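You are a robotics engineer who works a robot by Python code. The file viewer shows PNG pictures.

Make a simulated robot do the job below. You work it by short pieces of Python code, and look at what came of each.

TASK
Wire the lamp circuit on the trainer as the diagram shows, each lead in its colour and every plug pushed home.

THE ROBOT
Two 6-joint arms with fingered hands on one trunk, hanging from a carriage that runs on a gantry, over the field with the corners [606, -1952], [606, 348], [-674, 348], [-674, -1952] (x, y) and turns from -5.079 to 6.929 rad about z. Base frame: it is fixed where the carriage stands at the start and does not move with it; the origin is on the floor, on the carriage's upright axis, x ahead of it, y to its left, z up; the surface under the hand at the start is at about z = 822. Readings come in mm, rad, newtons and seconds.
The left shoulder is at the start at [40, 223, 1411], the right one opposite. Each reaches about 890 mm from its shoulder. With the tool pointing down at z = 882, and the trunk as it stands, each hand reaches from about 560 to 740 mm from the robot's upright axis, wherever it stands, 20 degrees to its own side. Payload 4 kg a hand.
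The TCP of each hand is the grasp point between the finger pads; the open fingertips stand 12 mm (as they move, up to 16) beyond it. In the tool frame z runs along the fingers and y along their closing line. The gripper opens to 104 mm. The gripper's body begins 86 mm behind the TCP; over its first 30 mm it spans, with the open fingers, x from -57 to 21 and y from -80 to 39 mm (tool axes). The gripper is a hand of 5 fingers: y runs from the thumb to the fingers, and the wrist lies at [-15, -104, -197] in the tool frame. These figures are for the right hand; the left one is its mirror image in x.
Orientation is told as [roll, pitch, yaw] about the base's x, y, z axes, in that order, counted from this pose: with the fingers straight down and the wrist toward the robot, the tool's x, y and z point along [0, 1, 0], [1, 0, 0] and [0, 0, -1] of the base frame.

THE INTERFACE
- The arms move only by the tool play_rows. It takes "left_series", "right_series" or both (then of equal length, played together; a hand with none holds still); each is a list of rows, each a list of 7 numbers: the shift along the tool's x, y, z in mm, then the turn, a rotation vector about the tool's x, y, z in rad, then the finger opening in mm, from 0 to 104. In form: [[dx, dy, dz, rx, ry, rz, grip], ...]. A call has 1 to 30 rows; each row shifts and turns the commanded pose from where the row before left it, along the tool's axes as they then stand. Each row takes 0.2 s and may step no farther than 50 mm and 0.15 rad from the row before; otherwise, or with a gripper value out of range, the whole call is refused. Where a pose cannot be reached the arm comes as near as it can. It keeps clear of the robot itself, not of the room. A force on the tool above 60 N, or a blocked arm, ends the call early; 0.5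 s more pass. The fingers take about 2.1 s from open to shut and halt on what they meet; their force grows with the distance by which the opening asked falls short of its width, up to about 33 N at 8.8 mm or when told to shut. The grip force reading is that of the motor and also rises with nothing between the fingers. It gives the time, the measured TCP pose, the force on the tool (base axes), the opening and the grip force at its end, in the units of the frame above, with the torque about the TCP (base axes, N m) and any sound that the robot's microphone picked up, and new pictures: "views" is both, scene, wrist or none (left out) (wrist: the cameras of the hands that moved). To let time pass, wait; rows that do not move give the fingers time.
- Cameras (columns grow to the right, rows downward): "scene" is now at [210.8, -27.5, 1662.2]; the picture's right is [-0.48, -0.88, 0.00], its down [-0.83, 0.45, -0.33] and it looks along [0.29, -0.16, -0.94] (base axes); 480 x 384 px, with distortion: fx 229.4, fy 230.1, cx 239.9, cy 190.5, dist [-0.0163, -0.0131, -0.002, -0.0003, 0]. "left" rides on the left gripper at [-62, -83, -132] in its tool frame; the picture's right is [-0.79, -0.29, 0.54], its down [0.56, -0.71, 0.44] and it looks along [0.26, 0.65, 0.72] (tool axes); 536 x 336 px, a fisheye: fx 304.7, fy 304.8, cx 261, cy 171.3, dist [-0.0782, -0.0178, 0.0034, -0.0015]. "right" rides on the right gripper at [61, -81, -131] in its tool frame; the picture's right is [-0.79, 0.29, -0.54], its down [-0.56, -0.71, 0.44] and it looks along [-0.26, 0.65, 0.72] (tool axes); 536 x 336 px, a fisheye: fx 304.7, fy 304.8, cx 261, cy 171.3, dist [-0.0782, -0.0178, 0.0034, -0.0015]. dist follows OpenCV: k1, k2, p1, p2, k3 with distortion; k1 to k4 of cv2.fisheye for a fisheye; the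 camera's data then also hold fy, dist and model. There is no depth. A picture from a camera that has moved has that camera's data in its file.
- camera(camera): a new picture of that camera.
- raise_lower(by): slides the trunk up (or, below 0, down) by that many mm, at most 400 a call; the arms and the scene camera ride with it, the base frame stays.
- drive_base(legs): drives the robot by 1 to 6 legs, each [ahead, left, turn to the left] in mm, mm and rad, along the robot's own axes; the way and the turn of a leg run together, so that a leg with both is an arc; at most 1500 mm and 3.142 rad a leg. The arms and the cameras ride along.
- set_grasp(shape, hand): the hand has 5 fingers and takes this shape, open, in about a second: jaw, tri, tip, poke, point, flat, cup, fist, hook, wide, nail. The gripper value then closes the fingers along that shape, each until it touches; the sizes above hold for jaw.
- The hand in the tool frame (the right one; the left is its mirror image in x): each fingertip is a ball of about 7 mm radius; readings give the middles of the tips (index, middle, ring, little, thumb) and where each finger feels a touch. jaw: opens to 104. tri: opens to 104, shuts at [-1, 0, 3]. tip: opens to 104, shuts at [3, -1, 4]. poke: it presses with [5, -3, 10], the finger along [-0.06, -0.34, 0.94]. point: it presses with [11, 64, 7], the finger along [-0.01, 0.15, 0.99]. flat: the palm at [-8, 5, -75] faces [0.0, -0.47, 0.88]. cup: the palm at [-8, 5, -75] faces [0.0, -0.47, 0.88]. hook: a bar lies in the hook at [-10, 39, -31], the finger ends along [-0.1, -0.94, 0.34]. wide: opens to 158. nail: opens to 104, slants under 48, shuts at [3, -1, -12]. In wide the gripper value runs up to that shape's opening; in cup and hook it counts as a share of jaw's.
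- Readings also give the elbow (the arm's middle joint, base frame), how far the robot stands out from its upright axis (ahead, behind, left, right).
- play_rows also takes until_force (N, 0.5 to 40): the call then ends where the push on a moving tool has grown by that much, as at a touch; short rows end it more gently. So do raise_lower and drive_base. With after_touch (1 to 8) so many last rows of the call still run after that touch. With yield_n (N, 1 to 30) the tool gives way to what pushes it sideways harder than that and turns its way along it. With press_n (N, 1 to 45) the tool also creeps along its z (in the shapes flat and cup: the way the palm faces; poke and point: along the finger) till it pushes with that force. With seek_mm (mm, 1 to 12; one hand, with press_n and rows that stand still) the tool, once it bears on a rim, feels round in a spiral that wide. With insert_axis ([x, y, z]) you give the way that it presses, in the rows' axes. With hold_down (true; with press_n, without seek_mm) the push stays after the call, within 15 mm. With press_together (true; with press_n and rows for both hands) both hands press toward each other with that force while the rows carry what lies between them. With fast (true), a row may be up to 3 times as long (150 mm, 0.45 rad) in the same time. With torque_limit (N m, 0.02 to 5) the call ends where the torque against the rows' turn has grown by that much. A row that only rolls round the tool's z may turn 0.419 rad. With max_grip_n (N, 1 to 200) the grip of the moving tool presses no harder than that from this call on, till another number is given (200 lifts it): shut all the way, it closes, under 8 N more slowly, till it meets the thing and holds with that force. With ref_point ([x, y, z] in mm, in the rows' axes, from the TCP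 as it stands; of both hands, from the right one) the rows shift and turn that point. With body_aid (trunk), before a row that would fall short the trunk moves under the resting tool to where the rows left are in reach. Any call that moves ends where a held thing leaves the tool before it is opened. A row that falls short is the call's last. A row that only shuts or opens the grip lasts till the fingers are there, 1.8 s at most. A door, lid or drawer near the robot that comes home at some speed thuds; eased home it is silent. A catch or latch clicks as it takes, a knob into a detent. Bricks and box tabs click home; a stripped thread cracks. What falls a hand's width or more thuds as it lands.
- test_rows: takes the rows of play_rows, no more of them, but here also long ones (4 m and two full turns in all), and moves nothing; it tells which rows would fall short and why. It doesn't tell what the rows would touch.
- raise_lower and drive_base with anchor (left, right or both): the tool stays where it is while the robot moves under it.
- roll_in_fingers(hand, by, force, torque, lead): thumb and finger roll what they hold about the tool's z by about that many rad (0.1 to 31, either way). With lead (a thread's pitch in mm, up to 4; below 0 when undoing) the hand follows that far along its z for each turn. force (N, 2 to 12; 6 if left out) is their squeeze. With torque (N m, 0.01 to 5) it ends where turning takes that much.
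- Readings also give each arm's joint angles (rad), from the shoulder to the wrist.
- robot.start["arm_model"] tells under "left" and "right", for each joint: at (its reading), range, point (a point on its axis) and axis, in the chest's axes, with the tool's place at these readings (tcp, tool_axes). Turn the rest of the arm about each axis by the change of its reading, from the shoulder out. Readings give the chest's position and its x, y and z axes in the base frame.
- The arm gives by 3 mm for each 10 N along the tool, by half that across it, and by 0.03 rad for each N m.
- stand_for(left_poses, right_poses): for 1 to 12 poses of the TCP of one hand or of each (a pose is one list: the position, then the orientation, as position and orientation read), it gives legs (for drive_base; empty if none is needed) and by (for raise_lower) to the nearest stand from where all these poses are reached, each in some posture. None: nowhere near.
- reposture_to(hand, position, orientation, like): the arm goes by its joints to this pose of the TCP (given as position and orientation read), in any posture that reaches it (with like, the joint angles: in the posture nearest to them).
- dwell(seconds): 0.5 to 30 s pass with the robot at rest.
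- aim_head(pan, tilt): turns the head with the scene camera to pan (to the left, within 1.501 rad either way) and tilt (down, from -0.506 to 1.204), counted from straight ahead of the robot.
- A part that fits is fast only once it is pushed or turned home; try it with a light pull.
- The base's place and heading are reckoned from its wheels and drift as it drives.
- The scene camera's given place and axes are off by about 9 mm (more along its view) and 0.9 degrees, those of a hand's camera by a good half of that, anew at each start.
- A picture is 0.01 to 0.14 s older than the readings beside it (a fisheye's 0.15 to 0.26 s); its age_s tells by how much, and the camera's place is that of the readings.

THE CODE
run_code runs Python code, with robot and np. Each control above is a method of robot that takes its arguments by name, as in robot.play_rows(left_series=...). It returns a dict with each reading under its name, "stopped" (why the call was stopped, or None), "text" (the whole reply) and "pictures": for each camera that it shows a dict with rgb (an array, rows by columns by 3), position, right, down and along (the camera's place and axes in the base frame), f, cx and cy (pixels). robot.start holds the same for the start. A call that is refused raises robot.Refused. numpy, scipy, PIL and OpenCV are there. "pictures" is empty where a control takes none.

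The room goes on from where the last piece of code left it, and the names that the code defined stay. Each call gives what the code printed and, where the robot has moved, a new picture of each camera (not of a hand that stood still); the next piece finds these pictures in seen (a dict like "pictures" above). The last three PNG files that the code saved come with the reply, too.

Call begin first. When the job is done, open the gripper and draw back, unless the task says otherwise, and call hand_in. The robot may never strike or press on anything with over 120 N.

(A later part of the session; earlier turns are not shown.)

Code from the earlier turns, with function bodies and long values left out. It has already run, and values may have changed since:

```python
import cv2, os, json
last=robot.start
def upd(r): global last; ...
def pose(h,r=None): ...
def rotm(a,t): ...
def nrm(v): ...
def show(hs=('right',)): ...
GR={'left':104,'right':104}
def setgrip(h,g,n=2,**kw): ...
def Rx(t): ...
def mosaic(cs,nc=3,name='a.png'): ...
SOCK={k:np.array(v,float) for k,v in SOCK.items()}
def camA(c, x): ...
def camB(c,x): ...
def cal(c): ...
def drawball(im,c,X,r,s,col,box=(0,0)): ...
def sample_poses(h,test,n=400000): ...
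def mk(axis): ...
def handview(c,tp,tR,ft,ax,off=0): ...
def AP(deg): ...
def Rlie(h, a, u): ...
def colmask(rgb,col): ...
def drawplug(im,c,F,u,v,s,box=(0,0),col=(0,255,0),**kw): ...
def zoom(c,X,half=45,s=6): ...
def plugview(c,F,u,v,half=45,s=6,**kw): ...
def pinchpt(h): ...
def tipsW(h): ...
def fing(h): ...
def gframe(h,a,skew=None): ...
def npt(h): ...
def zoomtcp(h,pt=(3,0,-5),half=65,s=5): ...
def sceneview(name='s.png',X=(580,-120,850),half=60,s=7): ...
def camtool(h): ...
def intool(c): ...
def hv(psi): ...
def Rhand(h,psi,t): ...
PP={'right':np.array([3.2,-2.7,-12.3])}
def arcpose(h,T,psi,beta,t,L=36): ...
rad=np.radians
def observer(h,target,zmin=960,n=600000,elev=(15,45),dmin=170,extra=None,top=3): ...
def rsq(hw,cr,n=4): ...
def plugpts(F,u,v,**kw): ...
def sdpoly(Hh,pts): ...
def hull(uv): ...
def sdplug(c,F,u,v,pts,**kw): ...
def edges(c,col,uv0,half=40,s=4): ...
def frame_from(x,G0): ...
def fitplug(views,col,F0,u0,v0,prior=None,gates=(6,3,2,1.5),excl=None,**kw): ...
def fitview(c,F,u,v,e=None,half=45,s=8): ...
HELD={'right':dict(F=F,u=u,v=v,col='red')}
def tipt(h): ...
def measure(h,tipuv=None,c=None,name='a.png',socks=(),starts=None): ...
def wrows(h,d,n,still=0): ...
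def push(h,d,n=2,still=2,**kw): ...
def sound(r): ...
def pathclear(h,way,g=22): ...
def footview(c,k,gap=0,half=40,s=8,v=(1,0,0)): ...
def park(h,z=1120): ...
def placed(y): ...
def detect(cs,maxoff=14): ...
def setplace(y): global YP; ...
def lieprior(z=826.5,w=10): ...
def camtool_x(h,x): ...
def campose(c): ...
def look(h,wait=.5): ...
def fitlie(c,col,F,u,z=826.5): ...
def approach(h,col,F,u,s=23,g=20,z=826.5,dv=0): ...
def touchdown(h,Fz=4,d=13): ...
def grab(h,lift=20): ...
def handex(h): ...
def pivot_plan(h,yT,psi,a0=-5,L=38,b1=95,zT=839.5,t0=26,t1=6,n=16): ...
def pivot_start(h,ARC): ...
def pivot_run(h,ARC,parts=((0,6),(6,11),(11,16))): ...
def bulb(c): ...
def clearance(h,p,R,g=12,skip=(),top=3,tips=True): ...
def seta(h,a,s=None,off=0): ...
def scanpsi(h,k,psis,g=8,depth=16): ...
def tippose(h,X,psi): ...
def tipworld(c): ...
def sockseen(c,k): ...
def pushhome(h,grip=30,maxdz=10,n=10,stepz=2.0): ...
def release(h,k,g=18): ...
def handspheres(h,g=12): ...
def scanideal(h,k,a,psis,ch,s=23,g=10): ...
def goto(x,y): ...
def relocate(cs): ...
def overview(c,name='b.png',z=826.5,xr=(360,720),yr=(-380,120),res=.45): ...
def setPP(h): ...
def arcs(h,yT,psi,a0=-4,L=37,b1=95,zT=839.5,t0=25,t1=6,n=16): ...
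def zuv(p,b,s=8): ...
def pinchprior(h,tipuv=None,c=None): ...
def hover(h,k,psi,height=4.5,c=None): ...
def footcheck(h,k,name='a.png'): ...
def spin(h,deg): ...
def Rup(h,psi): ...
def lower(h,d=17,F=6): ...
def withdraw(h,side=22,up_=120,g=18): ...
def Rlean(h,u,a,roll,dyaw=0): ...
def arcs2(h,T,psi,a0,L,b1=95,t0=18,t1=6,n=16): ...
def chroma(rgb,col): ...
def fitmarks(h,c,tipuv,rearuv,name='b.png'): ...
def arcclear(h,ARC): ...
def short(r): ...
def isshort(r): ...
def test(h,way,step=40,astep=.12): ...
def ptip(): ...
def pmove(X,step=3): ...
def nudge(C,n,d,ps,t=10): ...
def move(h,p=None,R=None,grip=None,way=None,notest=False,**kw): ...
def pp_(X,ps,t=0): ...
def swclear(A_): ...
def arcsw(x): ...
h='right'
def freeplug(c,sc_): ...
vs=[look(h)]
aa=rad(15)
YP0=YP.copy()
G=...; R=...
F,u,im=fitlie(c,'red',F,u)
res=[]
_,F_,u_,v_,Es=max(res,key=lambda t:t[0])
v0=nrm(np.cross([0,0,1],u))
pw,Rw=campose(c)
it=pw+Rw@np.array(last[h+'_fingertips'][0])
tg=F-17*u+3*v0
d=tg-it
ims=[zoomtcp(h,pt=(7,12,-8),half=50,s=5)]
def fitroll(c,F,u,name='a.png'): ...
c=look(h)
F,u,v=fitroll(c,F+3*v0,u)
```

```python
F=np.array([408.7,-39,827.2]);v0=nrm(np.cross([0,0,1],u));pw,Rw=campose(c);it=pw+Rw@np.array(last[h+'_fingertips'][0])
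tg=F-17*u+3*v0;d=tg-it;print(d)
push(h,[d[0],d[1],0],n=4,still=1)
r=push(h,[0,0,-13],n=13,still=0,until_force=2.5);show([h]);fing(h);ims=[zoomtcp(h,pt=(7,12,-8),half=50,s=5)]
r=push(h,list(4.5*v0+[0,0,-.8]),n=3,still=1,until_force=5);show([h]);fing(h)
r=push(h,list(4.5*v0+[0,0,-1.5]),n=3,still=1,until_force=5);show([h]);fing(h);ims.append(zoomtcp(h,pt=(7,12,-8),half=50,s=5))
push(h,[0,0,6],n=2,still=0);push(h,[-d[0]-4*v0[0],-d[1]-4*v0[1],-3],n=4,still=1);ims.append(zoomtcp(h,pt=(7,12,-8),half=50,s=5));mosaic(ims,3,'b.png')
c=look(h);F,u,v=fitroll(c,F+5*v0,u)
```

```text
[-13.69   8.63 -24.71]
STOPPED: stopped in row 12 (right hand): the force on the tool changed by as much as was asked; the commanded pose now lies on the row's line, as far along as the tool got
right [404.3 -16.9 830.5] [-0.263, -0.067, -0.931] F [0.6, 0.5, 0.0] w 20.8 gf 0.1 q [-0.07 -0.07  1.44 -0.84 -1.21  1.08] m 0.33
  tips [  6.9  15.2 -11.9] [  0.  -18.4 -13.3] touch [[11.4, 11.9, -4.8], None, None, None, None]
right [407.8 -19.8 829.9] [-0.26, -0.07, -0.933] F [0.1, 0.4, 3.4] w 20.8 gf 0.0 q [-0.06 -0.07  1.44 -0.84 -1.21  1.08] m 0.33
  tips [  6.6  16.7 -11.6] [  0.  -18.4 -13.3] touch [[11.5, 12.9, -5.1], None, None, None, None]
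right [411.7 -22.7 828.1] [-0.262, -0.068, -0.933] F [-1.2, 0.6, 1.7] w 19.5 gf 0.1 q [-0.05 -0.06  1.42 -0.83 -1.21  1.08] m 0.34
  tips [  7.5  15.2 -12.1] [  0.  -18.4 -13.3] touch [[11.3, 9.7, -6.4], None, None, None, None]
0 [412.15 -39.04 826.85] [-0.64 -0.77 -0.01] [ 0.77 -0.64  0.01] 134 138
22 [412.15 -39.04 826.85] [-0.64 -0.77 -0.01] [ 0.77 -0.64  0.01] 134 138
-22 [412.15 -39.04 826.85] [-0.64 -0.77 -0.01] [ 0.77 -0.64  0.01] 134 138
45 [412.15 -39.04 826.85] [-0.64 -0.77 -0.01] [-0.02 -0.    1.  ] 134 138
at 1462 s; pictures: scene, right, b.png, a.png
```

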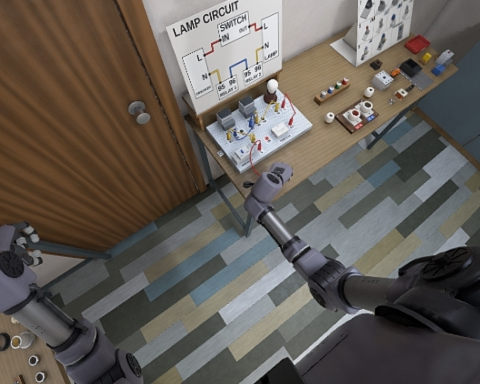

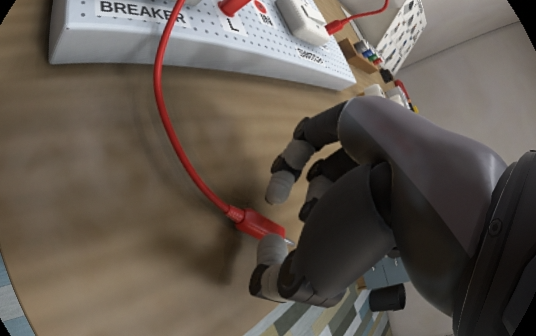

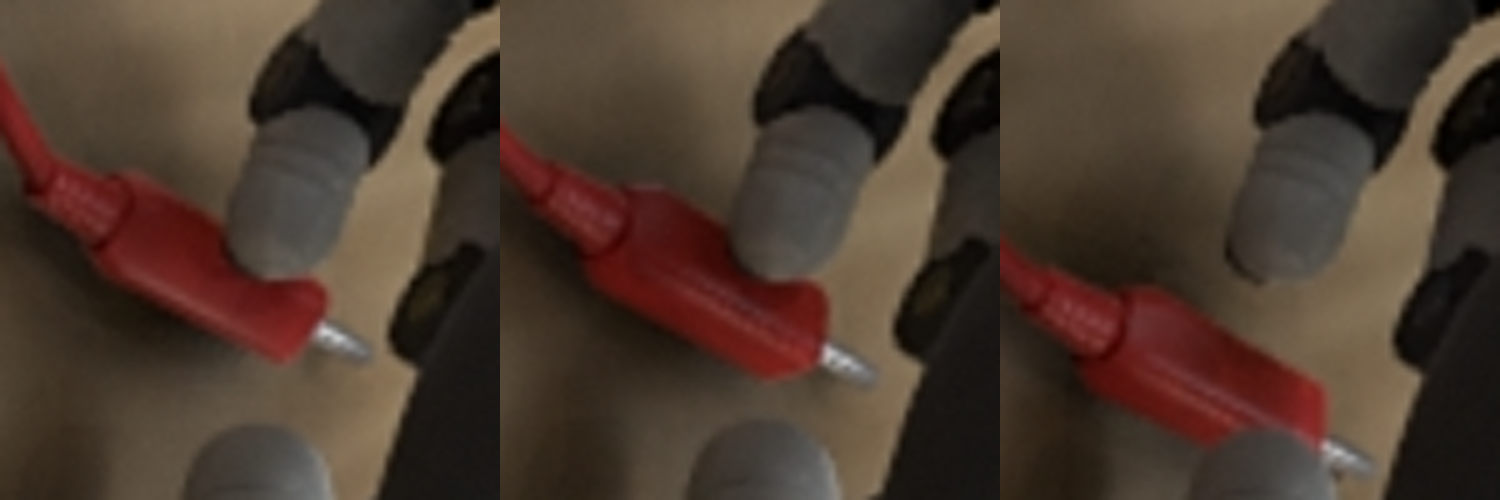

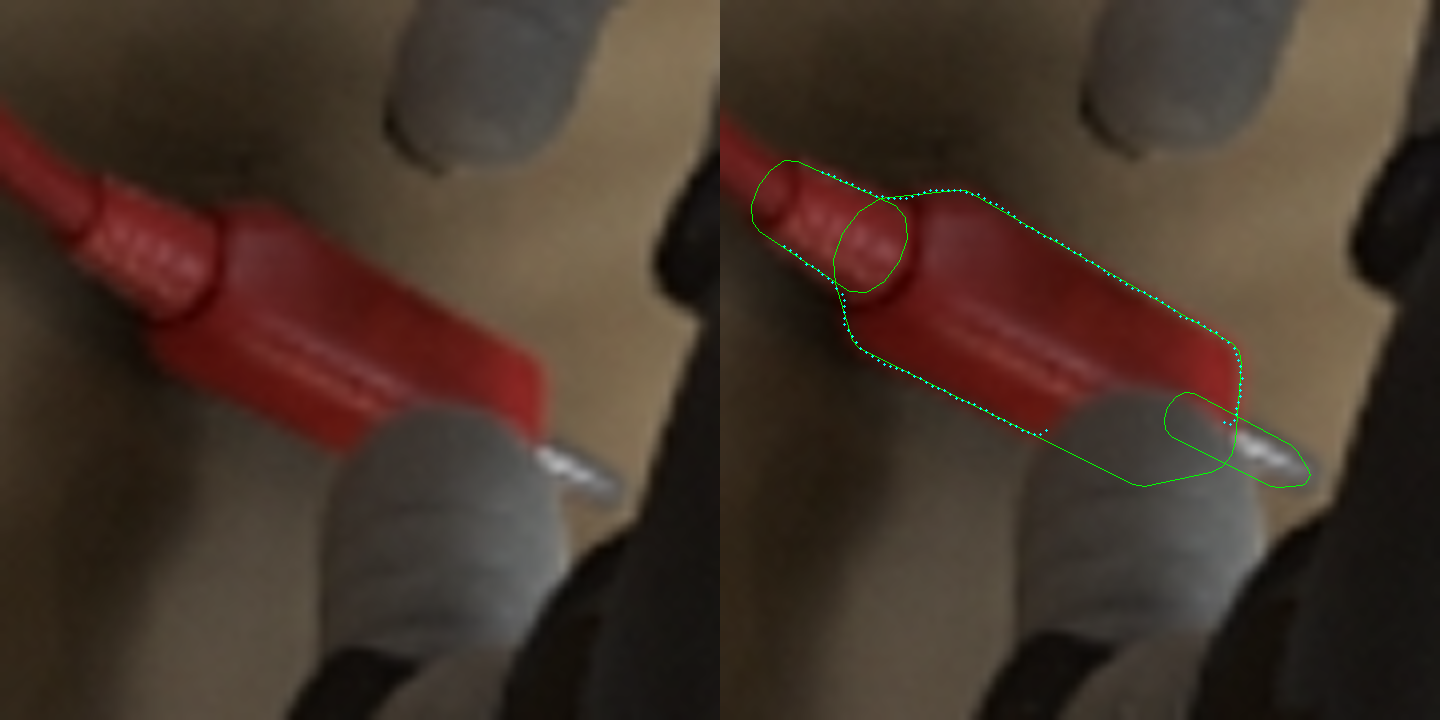

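```python
pw,Rw=campose(c);R=Rlie(h,aa,u);G=F-22.5*u;d=G+[0,0,10]-R@npt(h)-pw;print(d)
r=move(h,pose(h)[0]+d,R,step=4,until_force=3)
c=look(h);F,u,im=fitlie(c,'red',F,u);pw,Rw=campose(c);d=(F-22.5*u)-(pw+Rw@npt(h));print('off',d)
if np.linalg.norm(d[:2])>1.2: push(h,[d[0],d[1],0],n=1,still=1)
touchdown(h);ims=[zoomtcp(h,pt=npt(h),half=50)]
GR[h]=0;upd(robot.play_rows(**{h+'_series':[[0,0,0,0,0,0,0]]*4},max_grip_n=5,press_n=3));show([h]);fing(h);ims.append(zoomtcp(h,pt=npt(h),half=50))
setgrip(h,0,4,max_grip_n=12);show([h]);fing(h)
r=push(h,[0,0,12],n=3,still=0);r=push(h,[10,-10,25],n=4,still=2);print(isshort(r));show([h]);fing(h)
ims.append(zoomtcp(h,pt=npt(h),half=50));mosaic([cv2.resize(i,(400,400)) for i in ims],3,'b.png')
setPP(h);SKEW=(6.3,21,0);HELD[h]=dict(col='red',s=22);seta(h,15);c=measure(h,starts=[0,-6,6])
```

```text
[ 0.28  1.52 -4.42]
lying [412.43 -40.53 826.69] [-0.64 -0.77  0.  ] 142 0.25
off [ -0.17  -0.59 -10.93]
STOPPED: stopped in row 10 (right hand): the force on the tool changed by as much as was asked; the commanded pose now lies on the row's line, as far along as the tool got
right [423.2 -28.  817.3] [-0.262, -0.068, -0.946] F [-1.1, 0.1, 1.5] w 19.8 gf 0.1 q [ 0.   -0.04  1.33 -0.83 -1.19  1.12] m 0.36
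[[439.96 -34.97 828.77]
 [414.75 -10.39 828.87]]
  tips [  6.5  16.2 -12.5] [  0.  -18.4 -13.3] touch [None, None, None, None, [4.2, -14.1, -4.8]]
right [422.6 -27.4 817.2] [-0.262, -0.068, -0.946] F [0.4, -0.2, 4.2] w 9.2 gf 5.7 q [-0.   -0.04  1.33 -0.83 -1.18  1.13] m 0.36
  tips [  7.7   9.2 -13.1] [ -0.3 -13.6 -13.9] touch [[5.9, 4.3, -9.4], None, None, None, [2.7, -7.7, -12.1]]
right [422.8 -27.6 817.3] [-0.261, -0.071, -0.947] F [-0.3, -0.6, 3.4] w 8.1 gf 12.2 q [-0.   -0.04  1.33 -0.83 -1.18  1.13] m 0.36
  tips [  6.4   8.9 -12.1] [ -1.3 -11.4 -13.7] touch [[4.7, 3.4, -8.6], None, None, None, [0.3, -7.5, -11.9]]
[]
right [430.8 -37.4 851.1] [-0.262, -0.067, -0.946] F [-0.1, -0.2, 0.0] w 8.1 gf 5.6 q [ 0.01 -0.03  1.44 -0.78 -1.27  1.03] m 0.37
  tips [  6.4   8.9 -12.1] [  0.3 -13.4 -14.5] touch [[4.8, 3.9, -11.3], None, None, None, [1.9, -7.2, -12.5]]
PP [  3.35  -2.25 -13.3 ]
fit n 99 / 99 u [-0.92  0.27  0.27] tip [-31.65   7.51  -0.98] s -22.3 off 2.0 | world dir [-0.63 -0.78 -0.  ] tip [410.24 -61.49 862.49]
  box [239 182]
at 1471 s; pictures: scene, right, b.png, a.png
```

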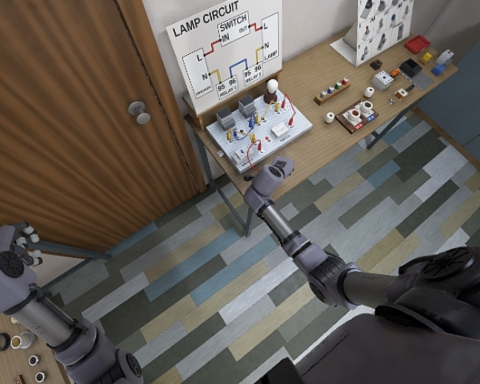

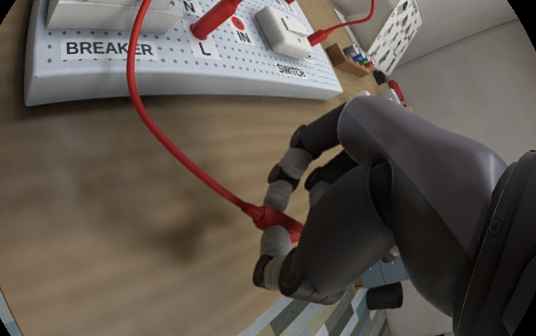

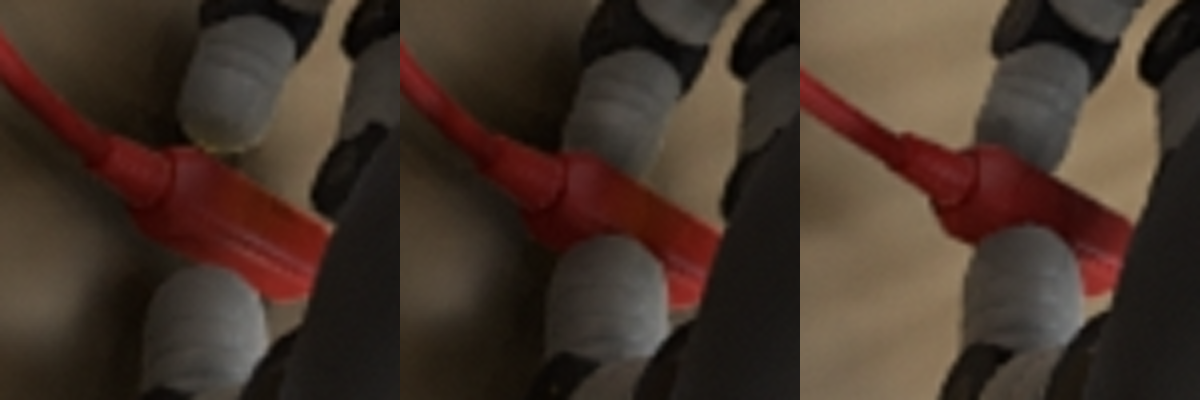

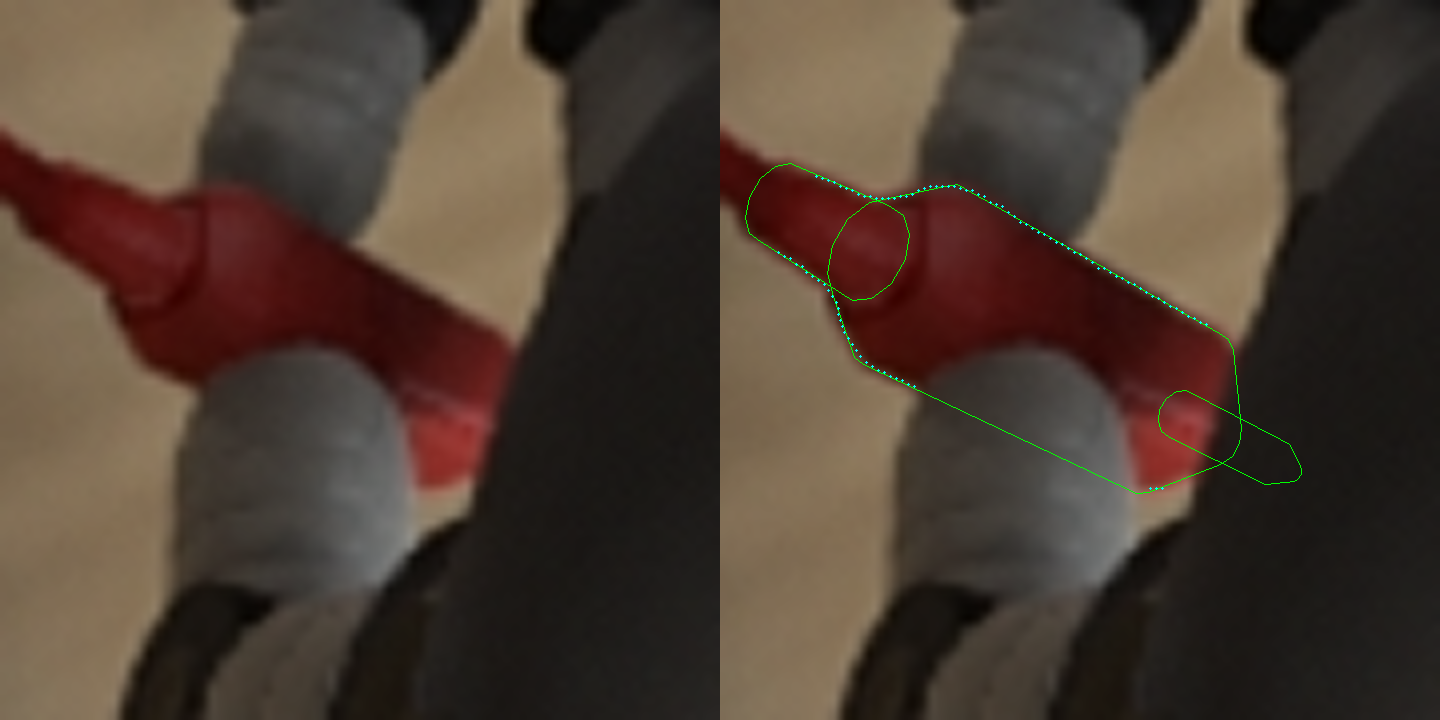

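```python
setgrip(h,0,3,max_grip_n=13);show([h]);fing(h)
S_=handspheres(h,8);ARC=arcs2(h,[598+YP[0],-131+YP[1],855.5],rad(6),16,38.3,b1=87,t0=12,t1=4);print(swclear(ARC));arcclear(h,ARC);p0,R0_=ARC[0]
ims=[];vs=[]
for way in ([pp_([450,-75,905],-25,-5),pp_([490,-110,930],-10,3)],[pp_([550,-115,940],0,8)],[(p0+[0,6,55],R0_)],[(p0+[0,7,18],R0_)]):
    print(pathclear(h,way,8)[0]);r=move(h,way=way,step=8,astep=.06,until_force=3);show([h]);vs.append(look(h));ims.append(vs[-1]['rgb'])
    if r['stopped']: break
fing(h);mosaic(ims,2,'a.png');sceneview('s.png',X=(560,-50,870),half=35,s=12)
```

```text
right [430.8 -37.4 850.9] [-0.264, -0.067, -0.946] F [0.1, 0.7, -0.3] w 8.1 gf 6.4 q [ 0.01 -0.03  1.44 -0.78 -1.27  1.03] m 0.37
  tips [  6.4   8.9 -12.1] [  0.3 -13.4 -14.5] touch [[4.6, 3.9, -11.6], None, None, None, [2.2, -6.9, -13.5]]
{'rk1': (11.6, 34), 'rk2': (13.0, 43), 'rk3': (17.0, 43), 'sw': (12.3, 33), 'bd': (13.9, 0)}
[(8.5, 'rocker'), (11.8, 'switch'), (14.0, 'board'), (29.6, 'plug_R2_96'), (34.9, 'plug_BL')] [(0.76, 0), (0.78, 0)]
(38.7, 'table', 0)
right [ 489.6 -113.8  916.4] [0.05, 0.007, -0.468] F [-0.5, 0.0, 0.0] w 8.1 gf 5.9 q [-0.01  0.44  1.69  0.14 -1.09  0.59] m 0.82
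(63.2, 'rocker', 0)
right [ 551.4 -117.5  928. ] [0.139, 0.035, -0.286] F [0.6, -0.2, -0.1] w 7.6 gf 6.0 q [ 0.2   0.47  1.49  0.42 -1.07  0.3 ] m 0.87
(45.6, 'plug_BN', 0)
right [597.4 -93.2 913.5] [0.192, 0.068, -0.18] F [-0.6, 0.7, -0.3] w 7.6 gf 5.9 q [ 0.39  0.39  1.24  0.51 -1.06  0.09] m 0.79
(27.2, 'rocker', 34)
right [598.1 -92.3 876.8] [0.199, 0.058, -0.176] F [0.1, 0.6, -0.1] w 7.6 gf 6.3 q [ 0.41  0.36  1.1   0.52 -0.95  0.02] m 0.76
  tips [  6.9   8.3 -12.1] [  0.3 -13.2 -12.4] touch [[5.5, 4.1, -11.8], None, None, None, [2.5, -7.3, -12.7]]
at 1488 s; pictures: scene, right, a.png, s.png
```

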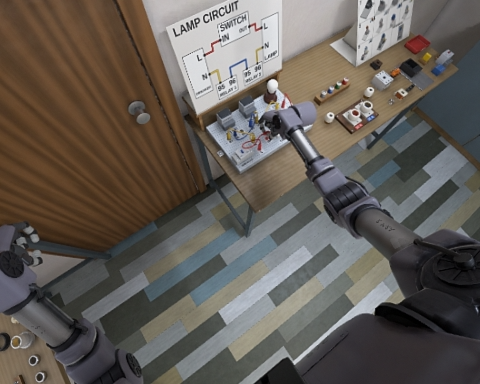

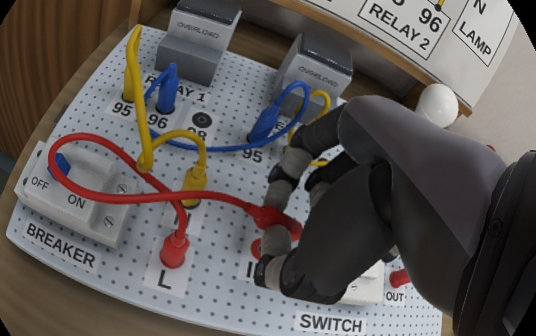

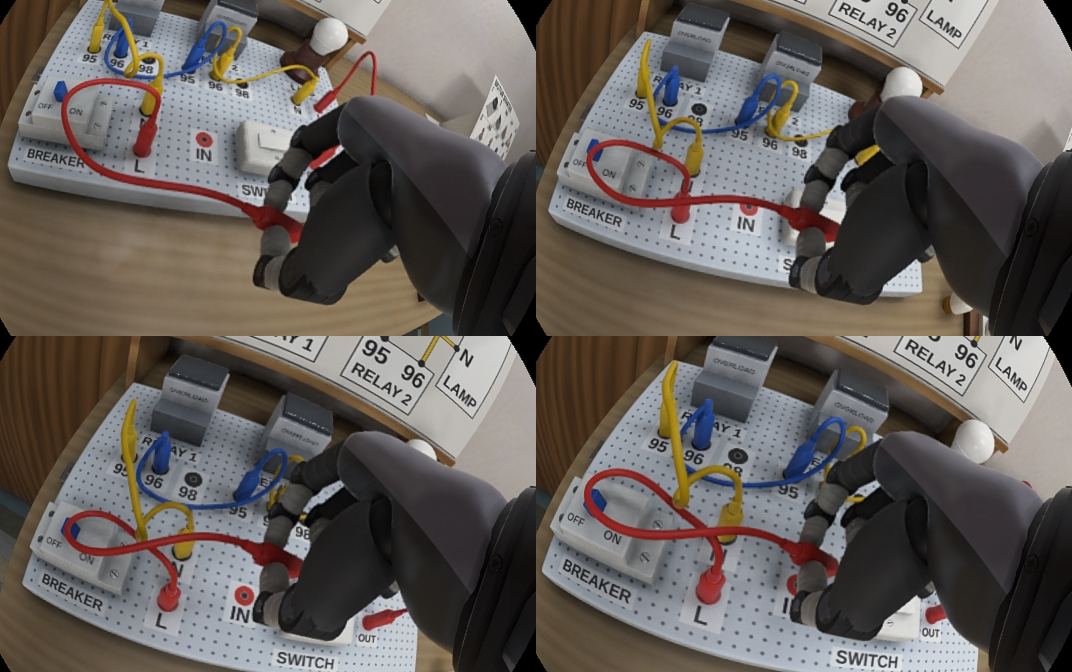

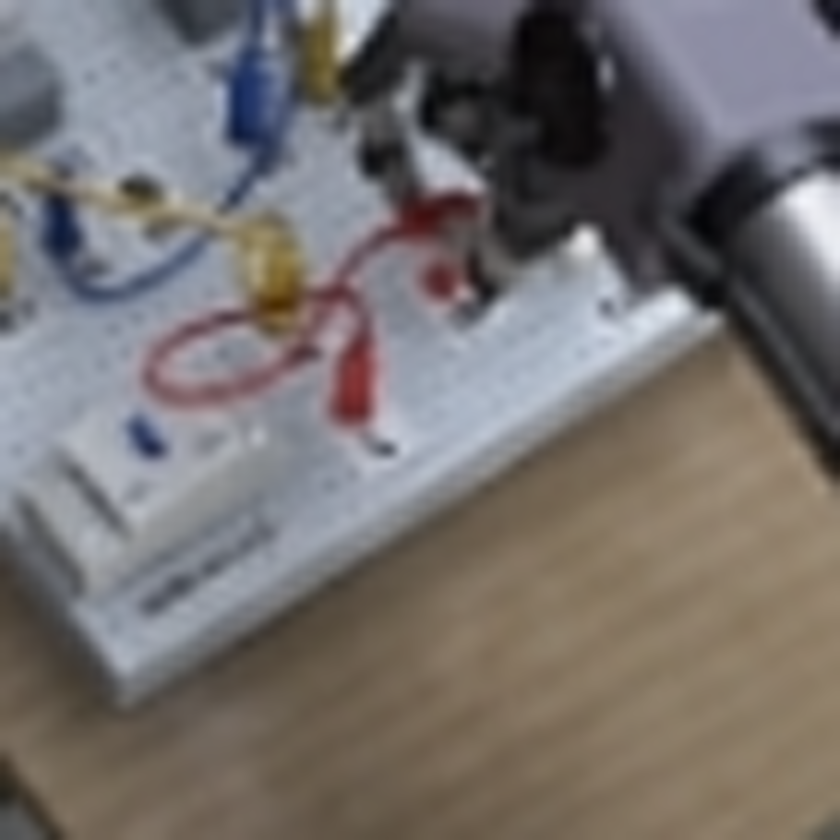

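```python
YP0=YP.copy();relocate(vs);print(YP-YP0)
c=measure(h,starts=[0,-6,6],name='b.png');uu=HELD[h]['u'];a0=np.degrees(np.arctan2(uu[2],-uu[0]));print(a0)
pm,Rm=pose(h);tw=pm+Rm@tipt(h);print('tip',tw)
r=push(h,[0,0,855.5-tw[2]],n=8,still=1,until_force=2.5);show([h])
r=push(h,[0,-14,0],n=16,still=0,until_force=1.6);show([h]);fing(h);upd(robot.dwell(seconds=.6));print(last.get(h+'_mean force'))
pm,Rm=pose(h);print('pinch',pm+Rm@PP[h],'tip',pm+Rm@tipt(h));mosaic([zoomtcp(h,pt=(3,0,-3),half=55,s=5)],1,'a.png')
```

```text
place 6 [-0.3 -0.5  0.2] 0.2 0.7
[-1.14  0.61  0.02  0.  ]
fit n 96 / 96 u [-0.9   0.29  0.32] tip [-30.98   8.9    1.24] s -22.8 off 2.1 | world dir [ 0.11 -0.85 -0.51] tip [ 598.96 -123.45  869.13]
  box [238 181]
19.632016706454028
tip [ 601.27 -123.56  869.14]
right [597.4 -93.4 864.3] [0.199, 0.056, -0.176] F [-0.4, -0.3, 0.4] w 6.7 gf 6.1 q [ 0.41  0.35  1.05  0.53 -0.91 -0.  ] m 0.76
STOPPED: stopped in row 14 (right hand): the force on the tool changed by as much as was asked; the commanded pose now lies on the row's line, as far along as the tool got
right [ 597.5 -101.2  864. ] [0.197, 0.056, -0.176] F [-0.6, 1.0, 0.2] w 7.4 gf 7.1 q [ 0.43  0.37  1.02  0.55 -0.9  -0.03] m 0.77
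  tips [  6.6   8.3 -12.5] [ -0.6 -12.8 -13. ] touch [[3.7, 3.9, -10.6], None, None, None, [2.0, -8.1, -13.0]]
[-0.26, 0.27, 0.55]
pinch [ 596.16 -100.17  877.8 ] tip [ 600.57 -132.26  856.24]
at 1494 s; pictures: scene, right, b.png, a.png
```

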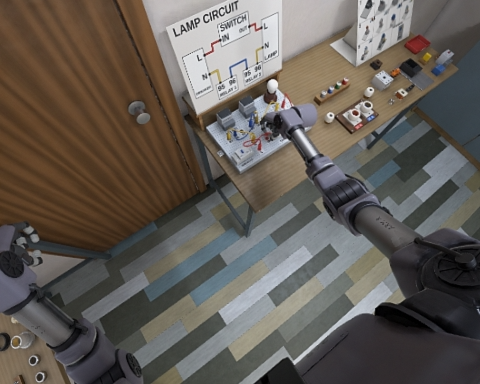

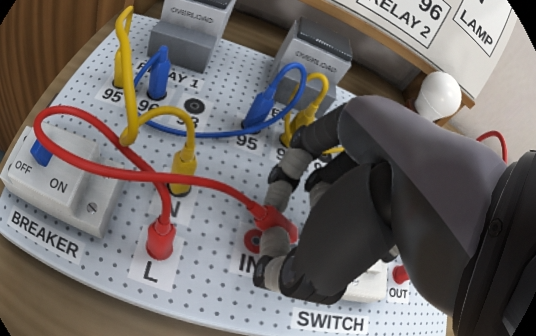

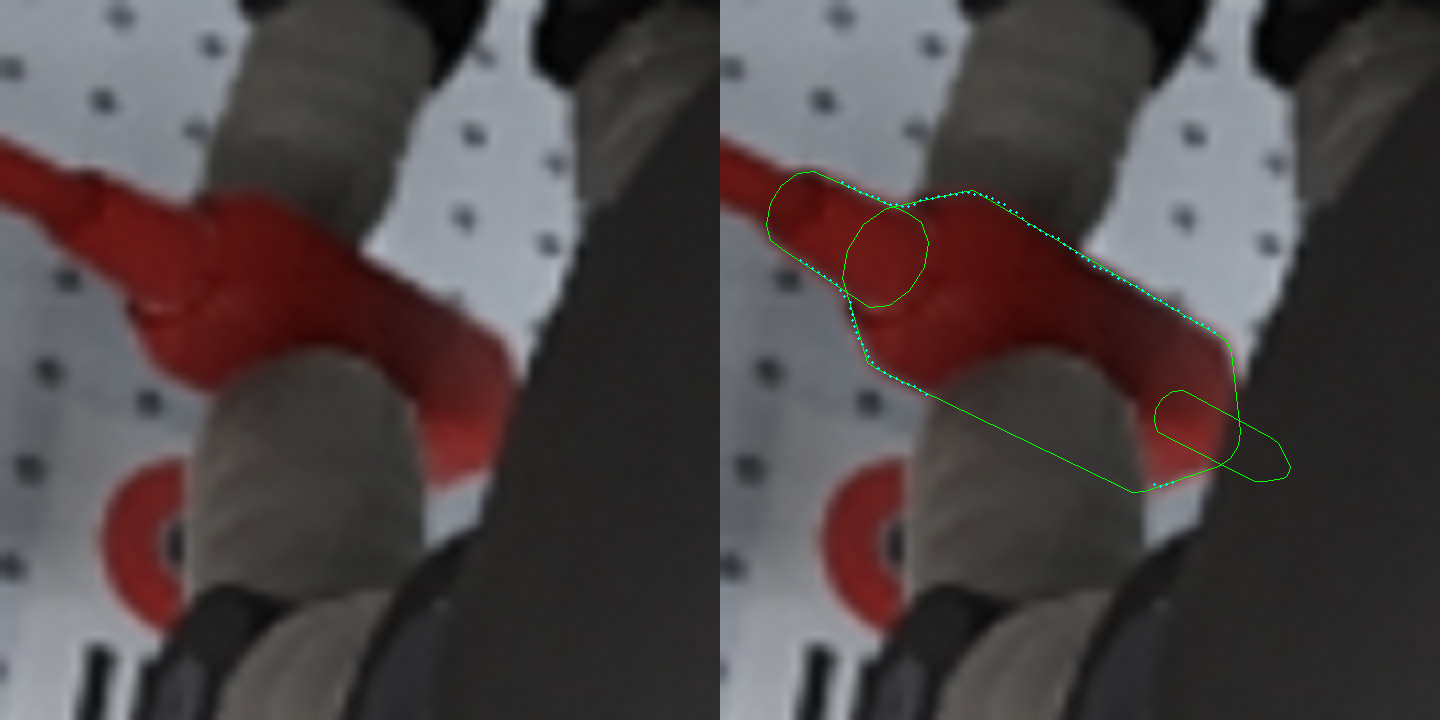

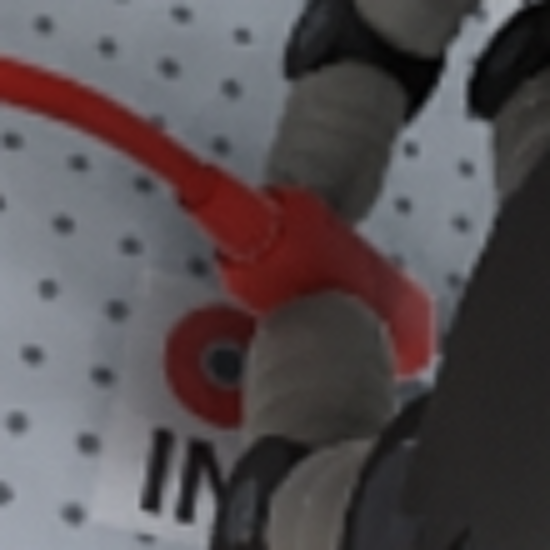

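```python
P_=pm+Rm@PP[h];L=38.8;b0=rad(36);hd=hv(rad(6-90));T=P_+L*(hd*np.cos(b0)+[0,0,-np.sin(b0)]);print(T)
ARC=arcs2(h,T+[0,0,.5],rad(6),24,L,b1=88,t0=12,t1=3);print(swclear(ARC))
ims=pivot_run(h,ARC,parts=((1,4),(4,7),(7,10)));mosaic(ims,3,'b.png')
seta(h,58,s=22.5);c=measure(h,starts=[0,-6,6])
```

```text
[ 599.44 -131.39  855.  ]
{'rk1': (14.9, 33), 'rk2': (17.1, 42), 'rk3': (19.6, 43), 'sw': (16.4, 0), 'bd': (18.7, 0)}
right [ 596.6 -105.7  868.3] [0.18, 0.051, -0.182] F [-0.7, 1.1, 0.2] w 7.5 gf 5.8 q [ 0.42  0.37  1.05  0.52 -0.91 -0.01] m 0.77
  tips [  6.6   8.7 -12.3] [ -0.6 -12.8 -13. ] touch [[4.0, 3.6, -10.1], None, None, None, [1.7, -8.7, -12.9]]
right [ 599.1 -113.1  875.9] [0.136, 0.043, -0.185] F [-0.2, 1.0, -1.0] w 7.4 gf 6.2 q [ 0.42  0.37  1.06  0.47 -0.91  0.01] m 0.77
  tips [  6.6   8.7 -12.3] [ -0.6 -12.8 -13. ] touch [[4.0, 3.6, -10.3], None, None, None, [1.9, -7.9, -12.1]]
right [ 600.6 -118.8  877.7] [0.115, 0.035, -0.187] F [-0.3, 1.2, 0.7] w 7.4 gf 5.9 q [ 0.42  0.37  1.06  0.45 -0.9   0.01] m 0.77
  tips [  6.6   8.7 -12.3] [ -0.6 -12.8 -13. ] touch [[3.8, 4.2, -9.4], None, None, None, [2.0, -8.2, -11.3]]
fit n 76 / 84 u [-0.47  0.11  0.87] tip [-13.97   1.92  23.18] s -23.8 off 2.2 | world dir [ 0.01 -0.38 -0.93] tip [ 598.48 -130.39  852.46]
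  box [224 183]
at 1500 s; pictures: scene, right, b.png, a.png
```

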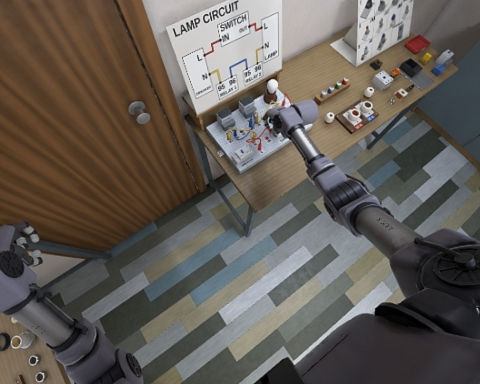

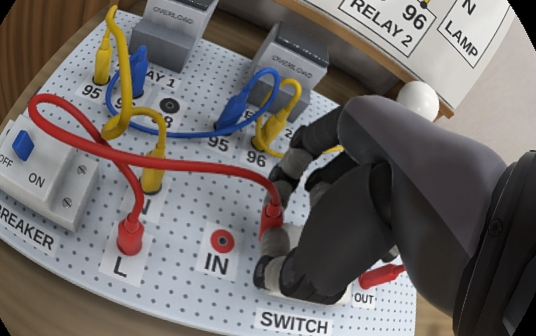

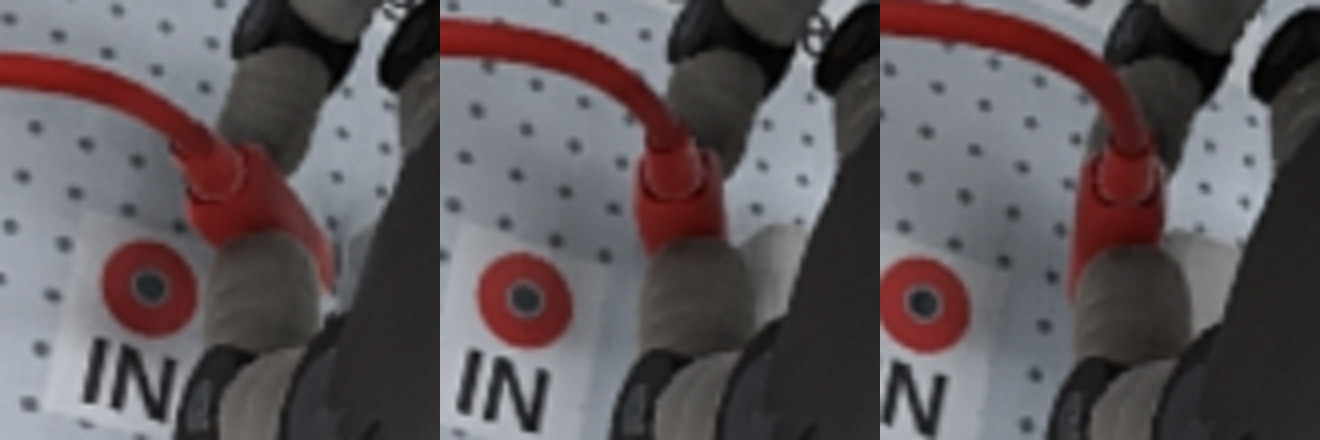

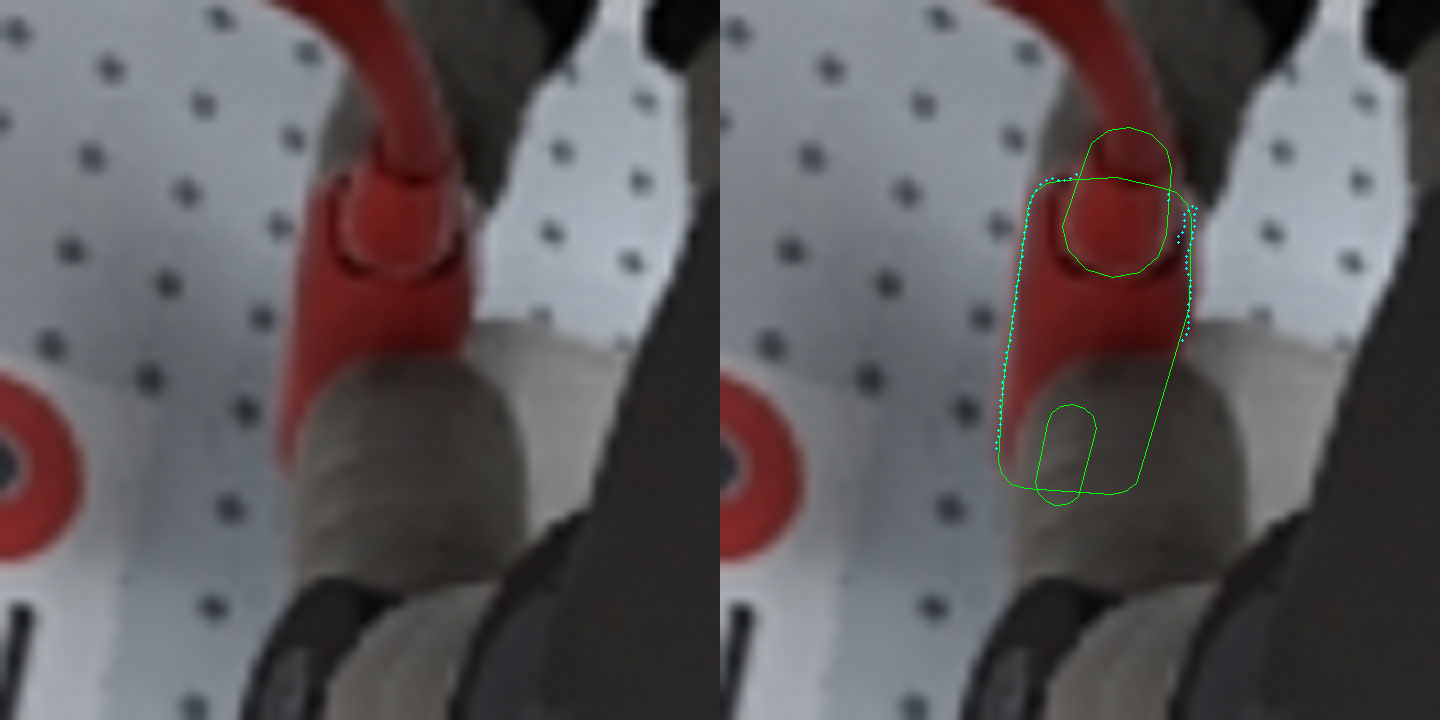

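```python
ARC=arcs2(h,T+[0,0,2],rad(6),24,L,b1=89,t0=12,t1=3)
ims=pivot_run(h,ARC,parts=((10,13),(13,16)));mosaic(ims,2,'b.png')
setgrip(h,0,4,max_grip_n=15);show([h]);fing(h)
seta(h,86,s=23);c=measure(h,starts=[0,-8,8])
```

```text
right [ 600.4 -128.   882.3] [0.077, 0.022, -0.186] F [-0.1, 0.8, 0.5] w 7.4 gf 6.1 q [ 0.42  0.38  1.07  0.41 -0.9   0.01] m 0.78
  tips [  7.9   8.3 -11.8] [ -0.6 -12.8 -13. ] touch [[4.5, 4.2, -11.2], None, None, None, [1.5, -7.4, -11.9]]
right [ 602.1 -133.3  882. ] [0.049, 0.015, -0.186] F [0.4, 1.4, -0.3] w 7.4 gf 5.6 q [ 0.42  0.37  1.06  0.39 -0.89  0.01] m 0.78
  tips [  7.9   8.3 -11.8] [  0.4 -13.2 -12.6] touch [[5.0, 3.6, -10.6], None, None, None, [3.4, -8.0, -10.1]]
right [ 602.1 -133.3  882. ] [0.048, 0.013, -0.189] F [-0.5, 0.7, -0.2] w 6.5 gf 6.5 q [ 0.42  0.37  1.06  0.38 -0.89  0.01] m 0.78
  tips [  7.9   8.3 -11.8] [  0.4 -13.2 -12.6] touch [[5.2, 4.7, -10.3], None, None, None, [2.8, -7.7, -9.5]]
fit n 107 / 110 u [-0.09  0.02  1.  ] tip [ 1.43 -2.12 26.93] s -23.5 off 1.3 | world dir [-0.01 -0.05 -1.  ] tip [ 598.1  -130.08  855.01]
  box [217 181]
at 1505 s; pictures: scene, right, b.png, a.png
```

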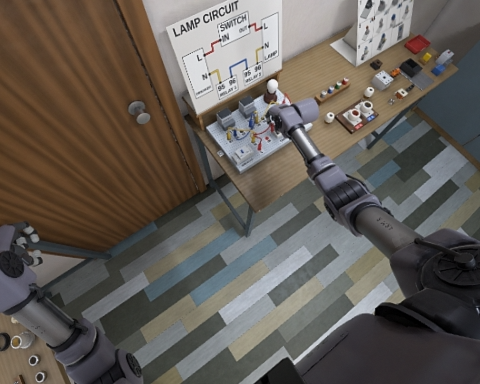

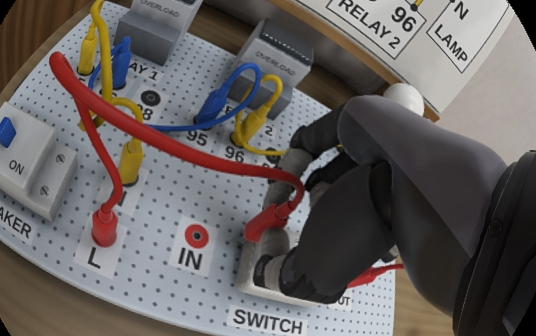

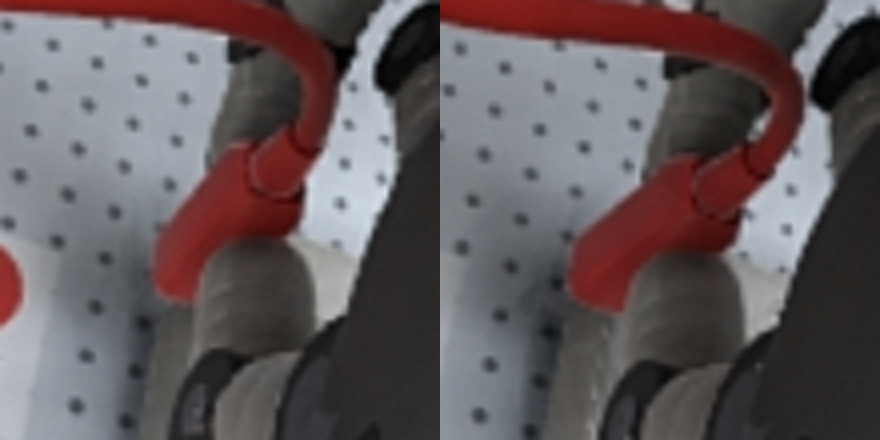

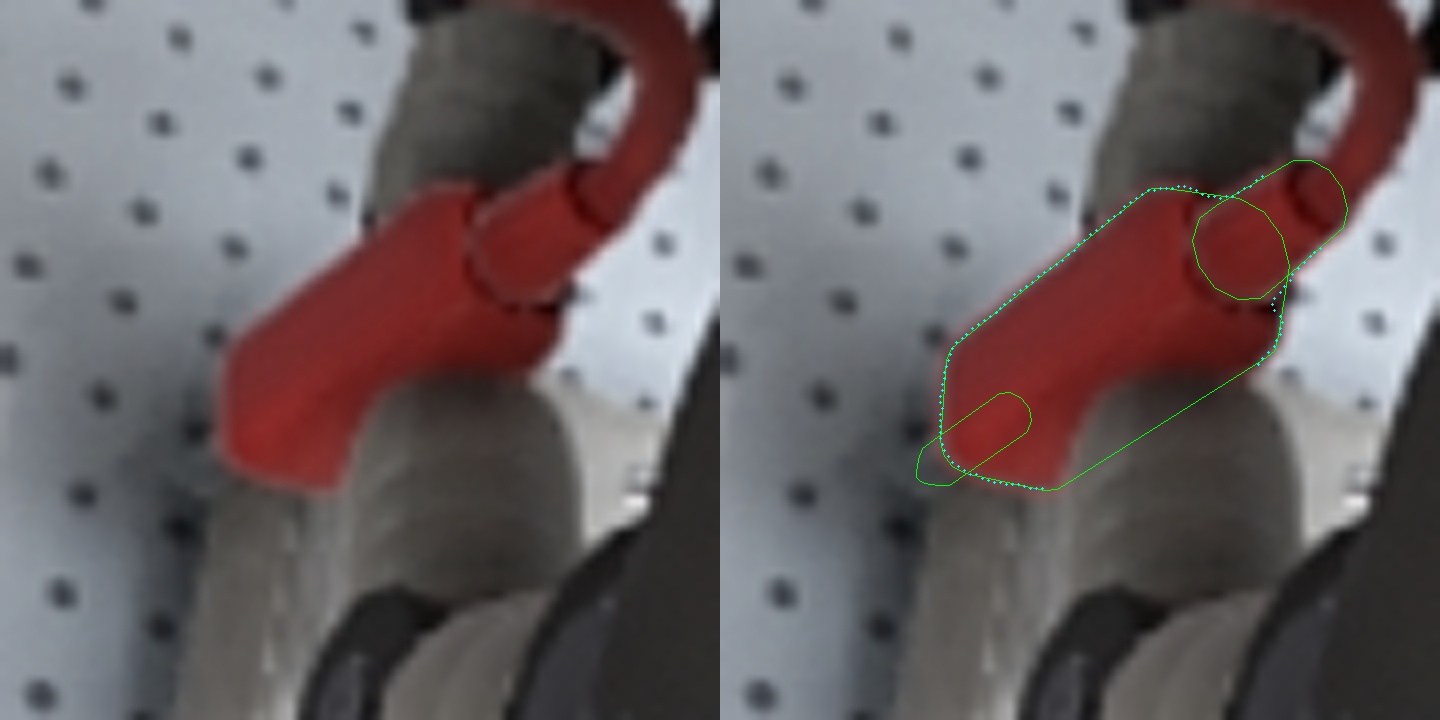

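```python
print(pose(h), SOCK['IN'], HELD[h])
```

```text
(array([ 602.1, -133.3,  882. ]), array([[ 0.19,  0.98, -0.  ],
       [ 0.98, -0.19,  0.05],
       [ 0.05, -0.01, -1.  ]])) [ 592.24 -100.3   850.58] {'col': 'red', 's': 22, 'F': array([ 2.94, -2.39, 11.01]), 'u': array([-0.09,  0.02,  1.  ]), 'v': array([0.29, 0.96, 0.01])}
at 1505 s; pictures: none, as the robot has not moved
```

```python
push(h,[0,5,3]);show([h]);fing(h)
push(h,[0,2,12],n=3);show([h]);fing(h)
scanpsi(h,'IN',[-10,0,10,20,30,40])
c=measure(h,starts=[0,-6,6],socks=['IN'])
```

```text
right [ 601.9 -127.7  885.5] [0.05, 0.013, -0.188] F [-0.2, -0.7, -0.9] w 6.1 gf 6.4 q [ 0.41  0.37  1.09  0.37 -0.9   0.02] m 0.77
  tips [  7.9   8.3 -11.8] [ -0.1 -13.1 -13.2] touch [[4.0, 4.6, -9.6], None, None, None, [3.2, -8.1, -8.6]]
right [ 603.3 -124.7  897.9] [0.05, 0.013, -0.188] F [0.2, 0.0, 0.5] w 6.1 gf 6.4 q [ 0.41  0.37  1.14  0.36 -0.94  0.04] m 0.77
  tips [  7.9   8.3 -11.8] [ -0.3 -13.  -14. ] touch [[3.9, 3.9, -8.8], None, None, None, [3.4, -7.8, -9.1]]
-10 m 0.66 e 0 [(10.8, 'rocker', 78), (13.8, 'switch', 3), (25.9, 'plug_BL', 17)]
0 m 0.70 e 0 [(11.1, 'rocker', 34), (15.1, 'switch', 74), (31.7, 'plug_BL', 17)]
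10 m 0.73 e 0 [(11.4, 'rocker', 33), (16.8, 'switch', 25), (32.5, 'plug_R2_96', 7)]
20 m 0.77 e 0 [(11.7, 'rocker', 33), (16.8, 'switch', 33), (33.5, 'plug_R2_96', 7)]
30 m 0.79 e 0 [(13.2, 'rocker', 33), (16.6, 'switch', 15), (34.0, 'plug_R2_95', 7)]
40 m 0.80 e 0 [(11.8, 'switch', 15), (16.4, 'rocker', 33), (30.0, 'plug_BN', 5)]
fit n 108 / 108 u [-0.14  0.01  0.99] tip [-0.35 -1.84 26.94] s -24.1 off 1.5 | world dir [-0.02 -0.09 -1.  ] tip [ 599.42 -124.02  869.8 ]
   IN True [-0.32  0.31  0.  ] 0.99
  box [217 181]
at 1508 s; pictures: scene, right, a.png
```

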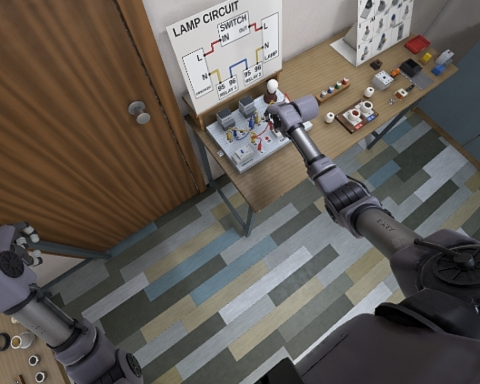

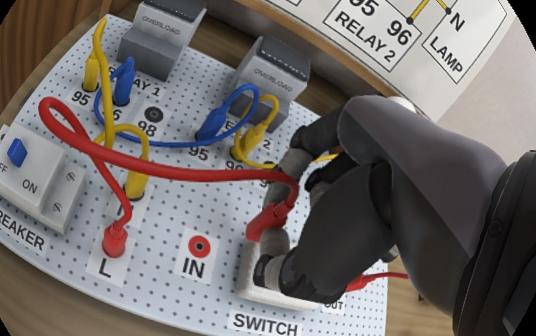

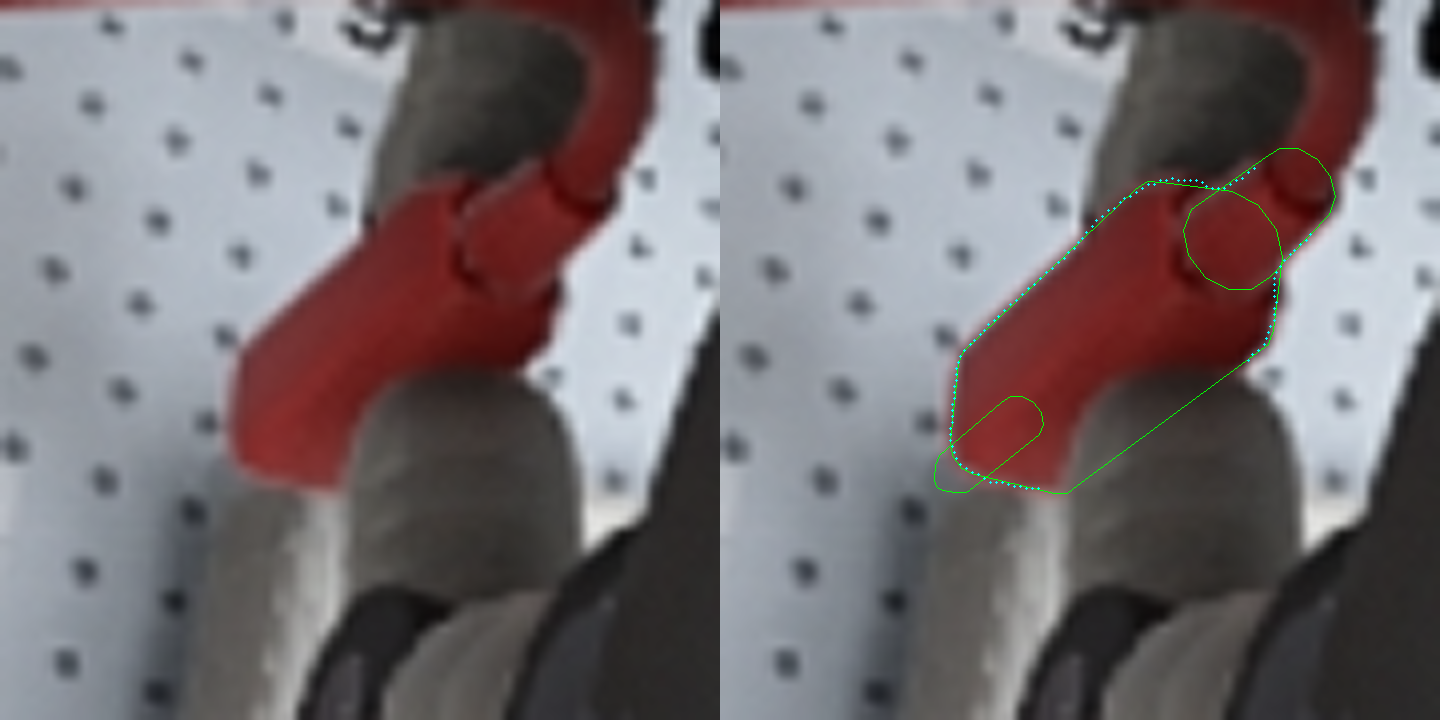

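```python
r=hover(h,'IN',18,10,c);show([h]);fing(h)
c=measure(h,starts=[0,-6,6],socks=['IN'])
```

```text
socket offset [-0.32  0.31  0.  ] 1
right [ 594.4 -104.3  887.9] [0.142, 0.014, 0.029] F [-0.5, -0.5, -0.3] w 6.2 gf 7.1 q [ 0.41  0.41  1.12  0.67 -0.98 -0.25] m 0.82
  tips [  7.1   9.3 -11.8] [  0.1 -12.7 -12.9] touch [[5.1, 4.3, -9.3], None, None, None, [3.7, -7.7, -9.3]]
fit n 103 / 107 u [-0.15  0.01  0.99] tip [-0.65 -1.54 27.24] s -23.8 off 2.0 | world dir [-0.   -0.01 -1.  ] tip [ 591.19 -100.51  860.71]
   IN False [-0.83  0.7   0.  ] 0.86
  box [217 181]
at 1510 s; pictures: scene, right, a.png
```

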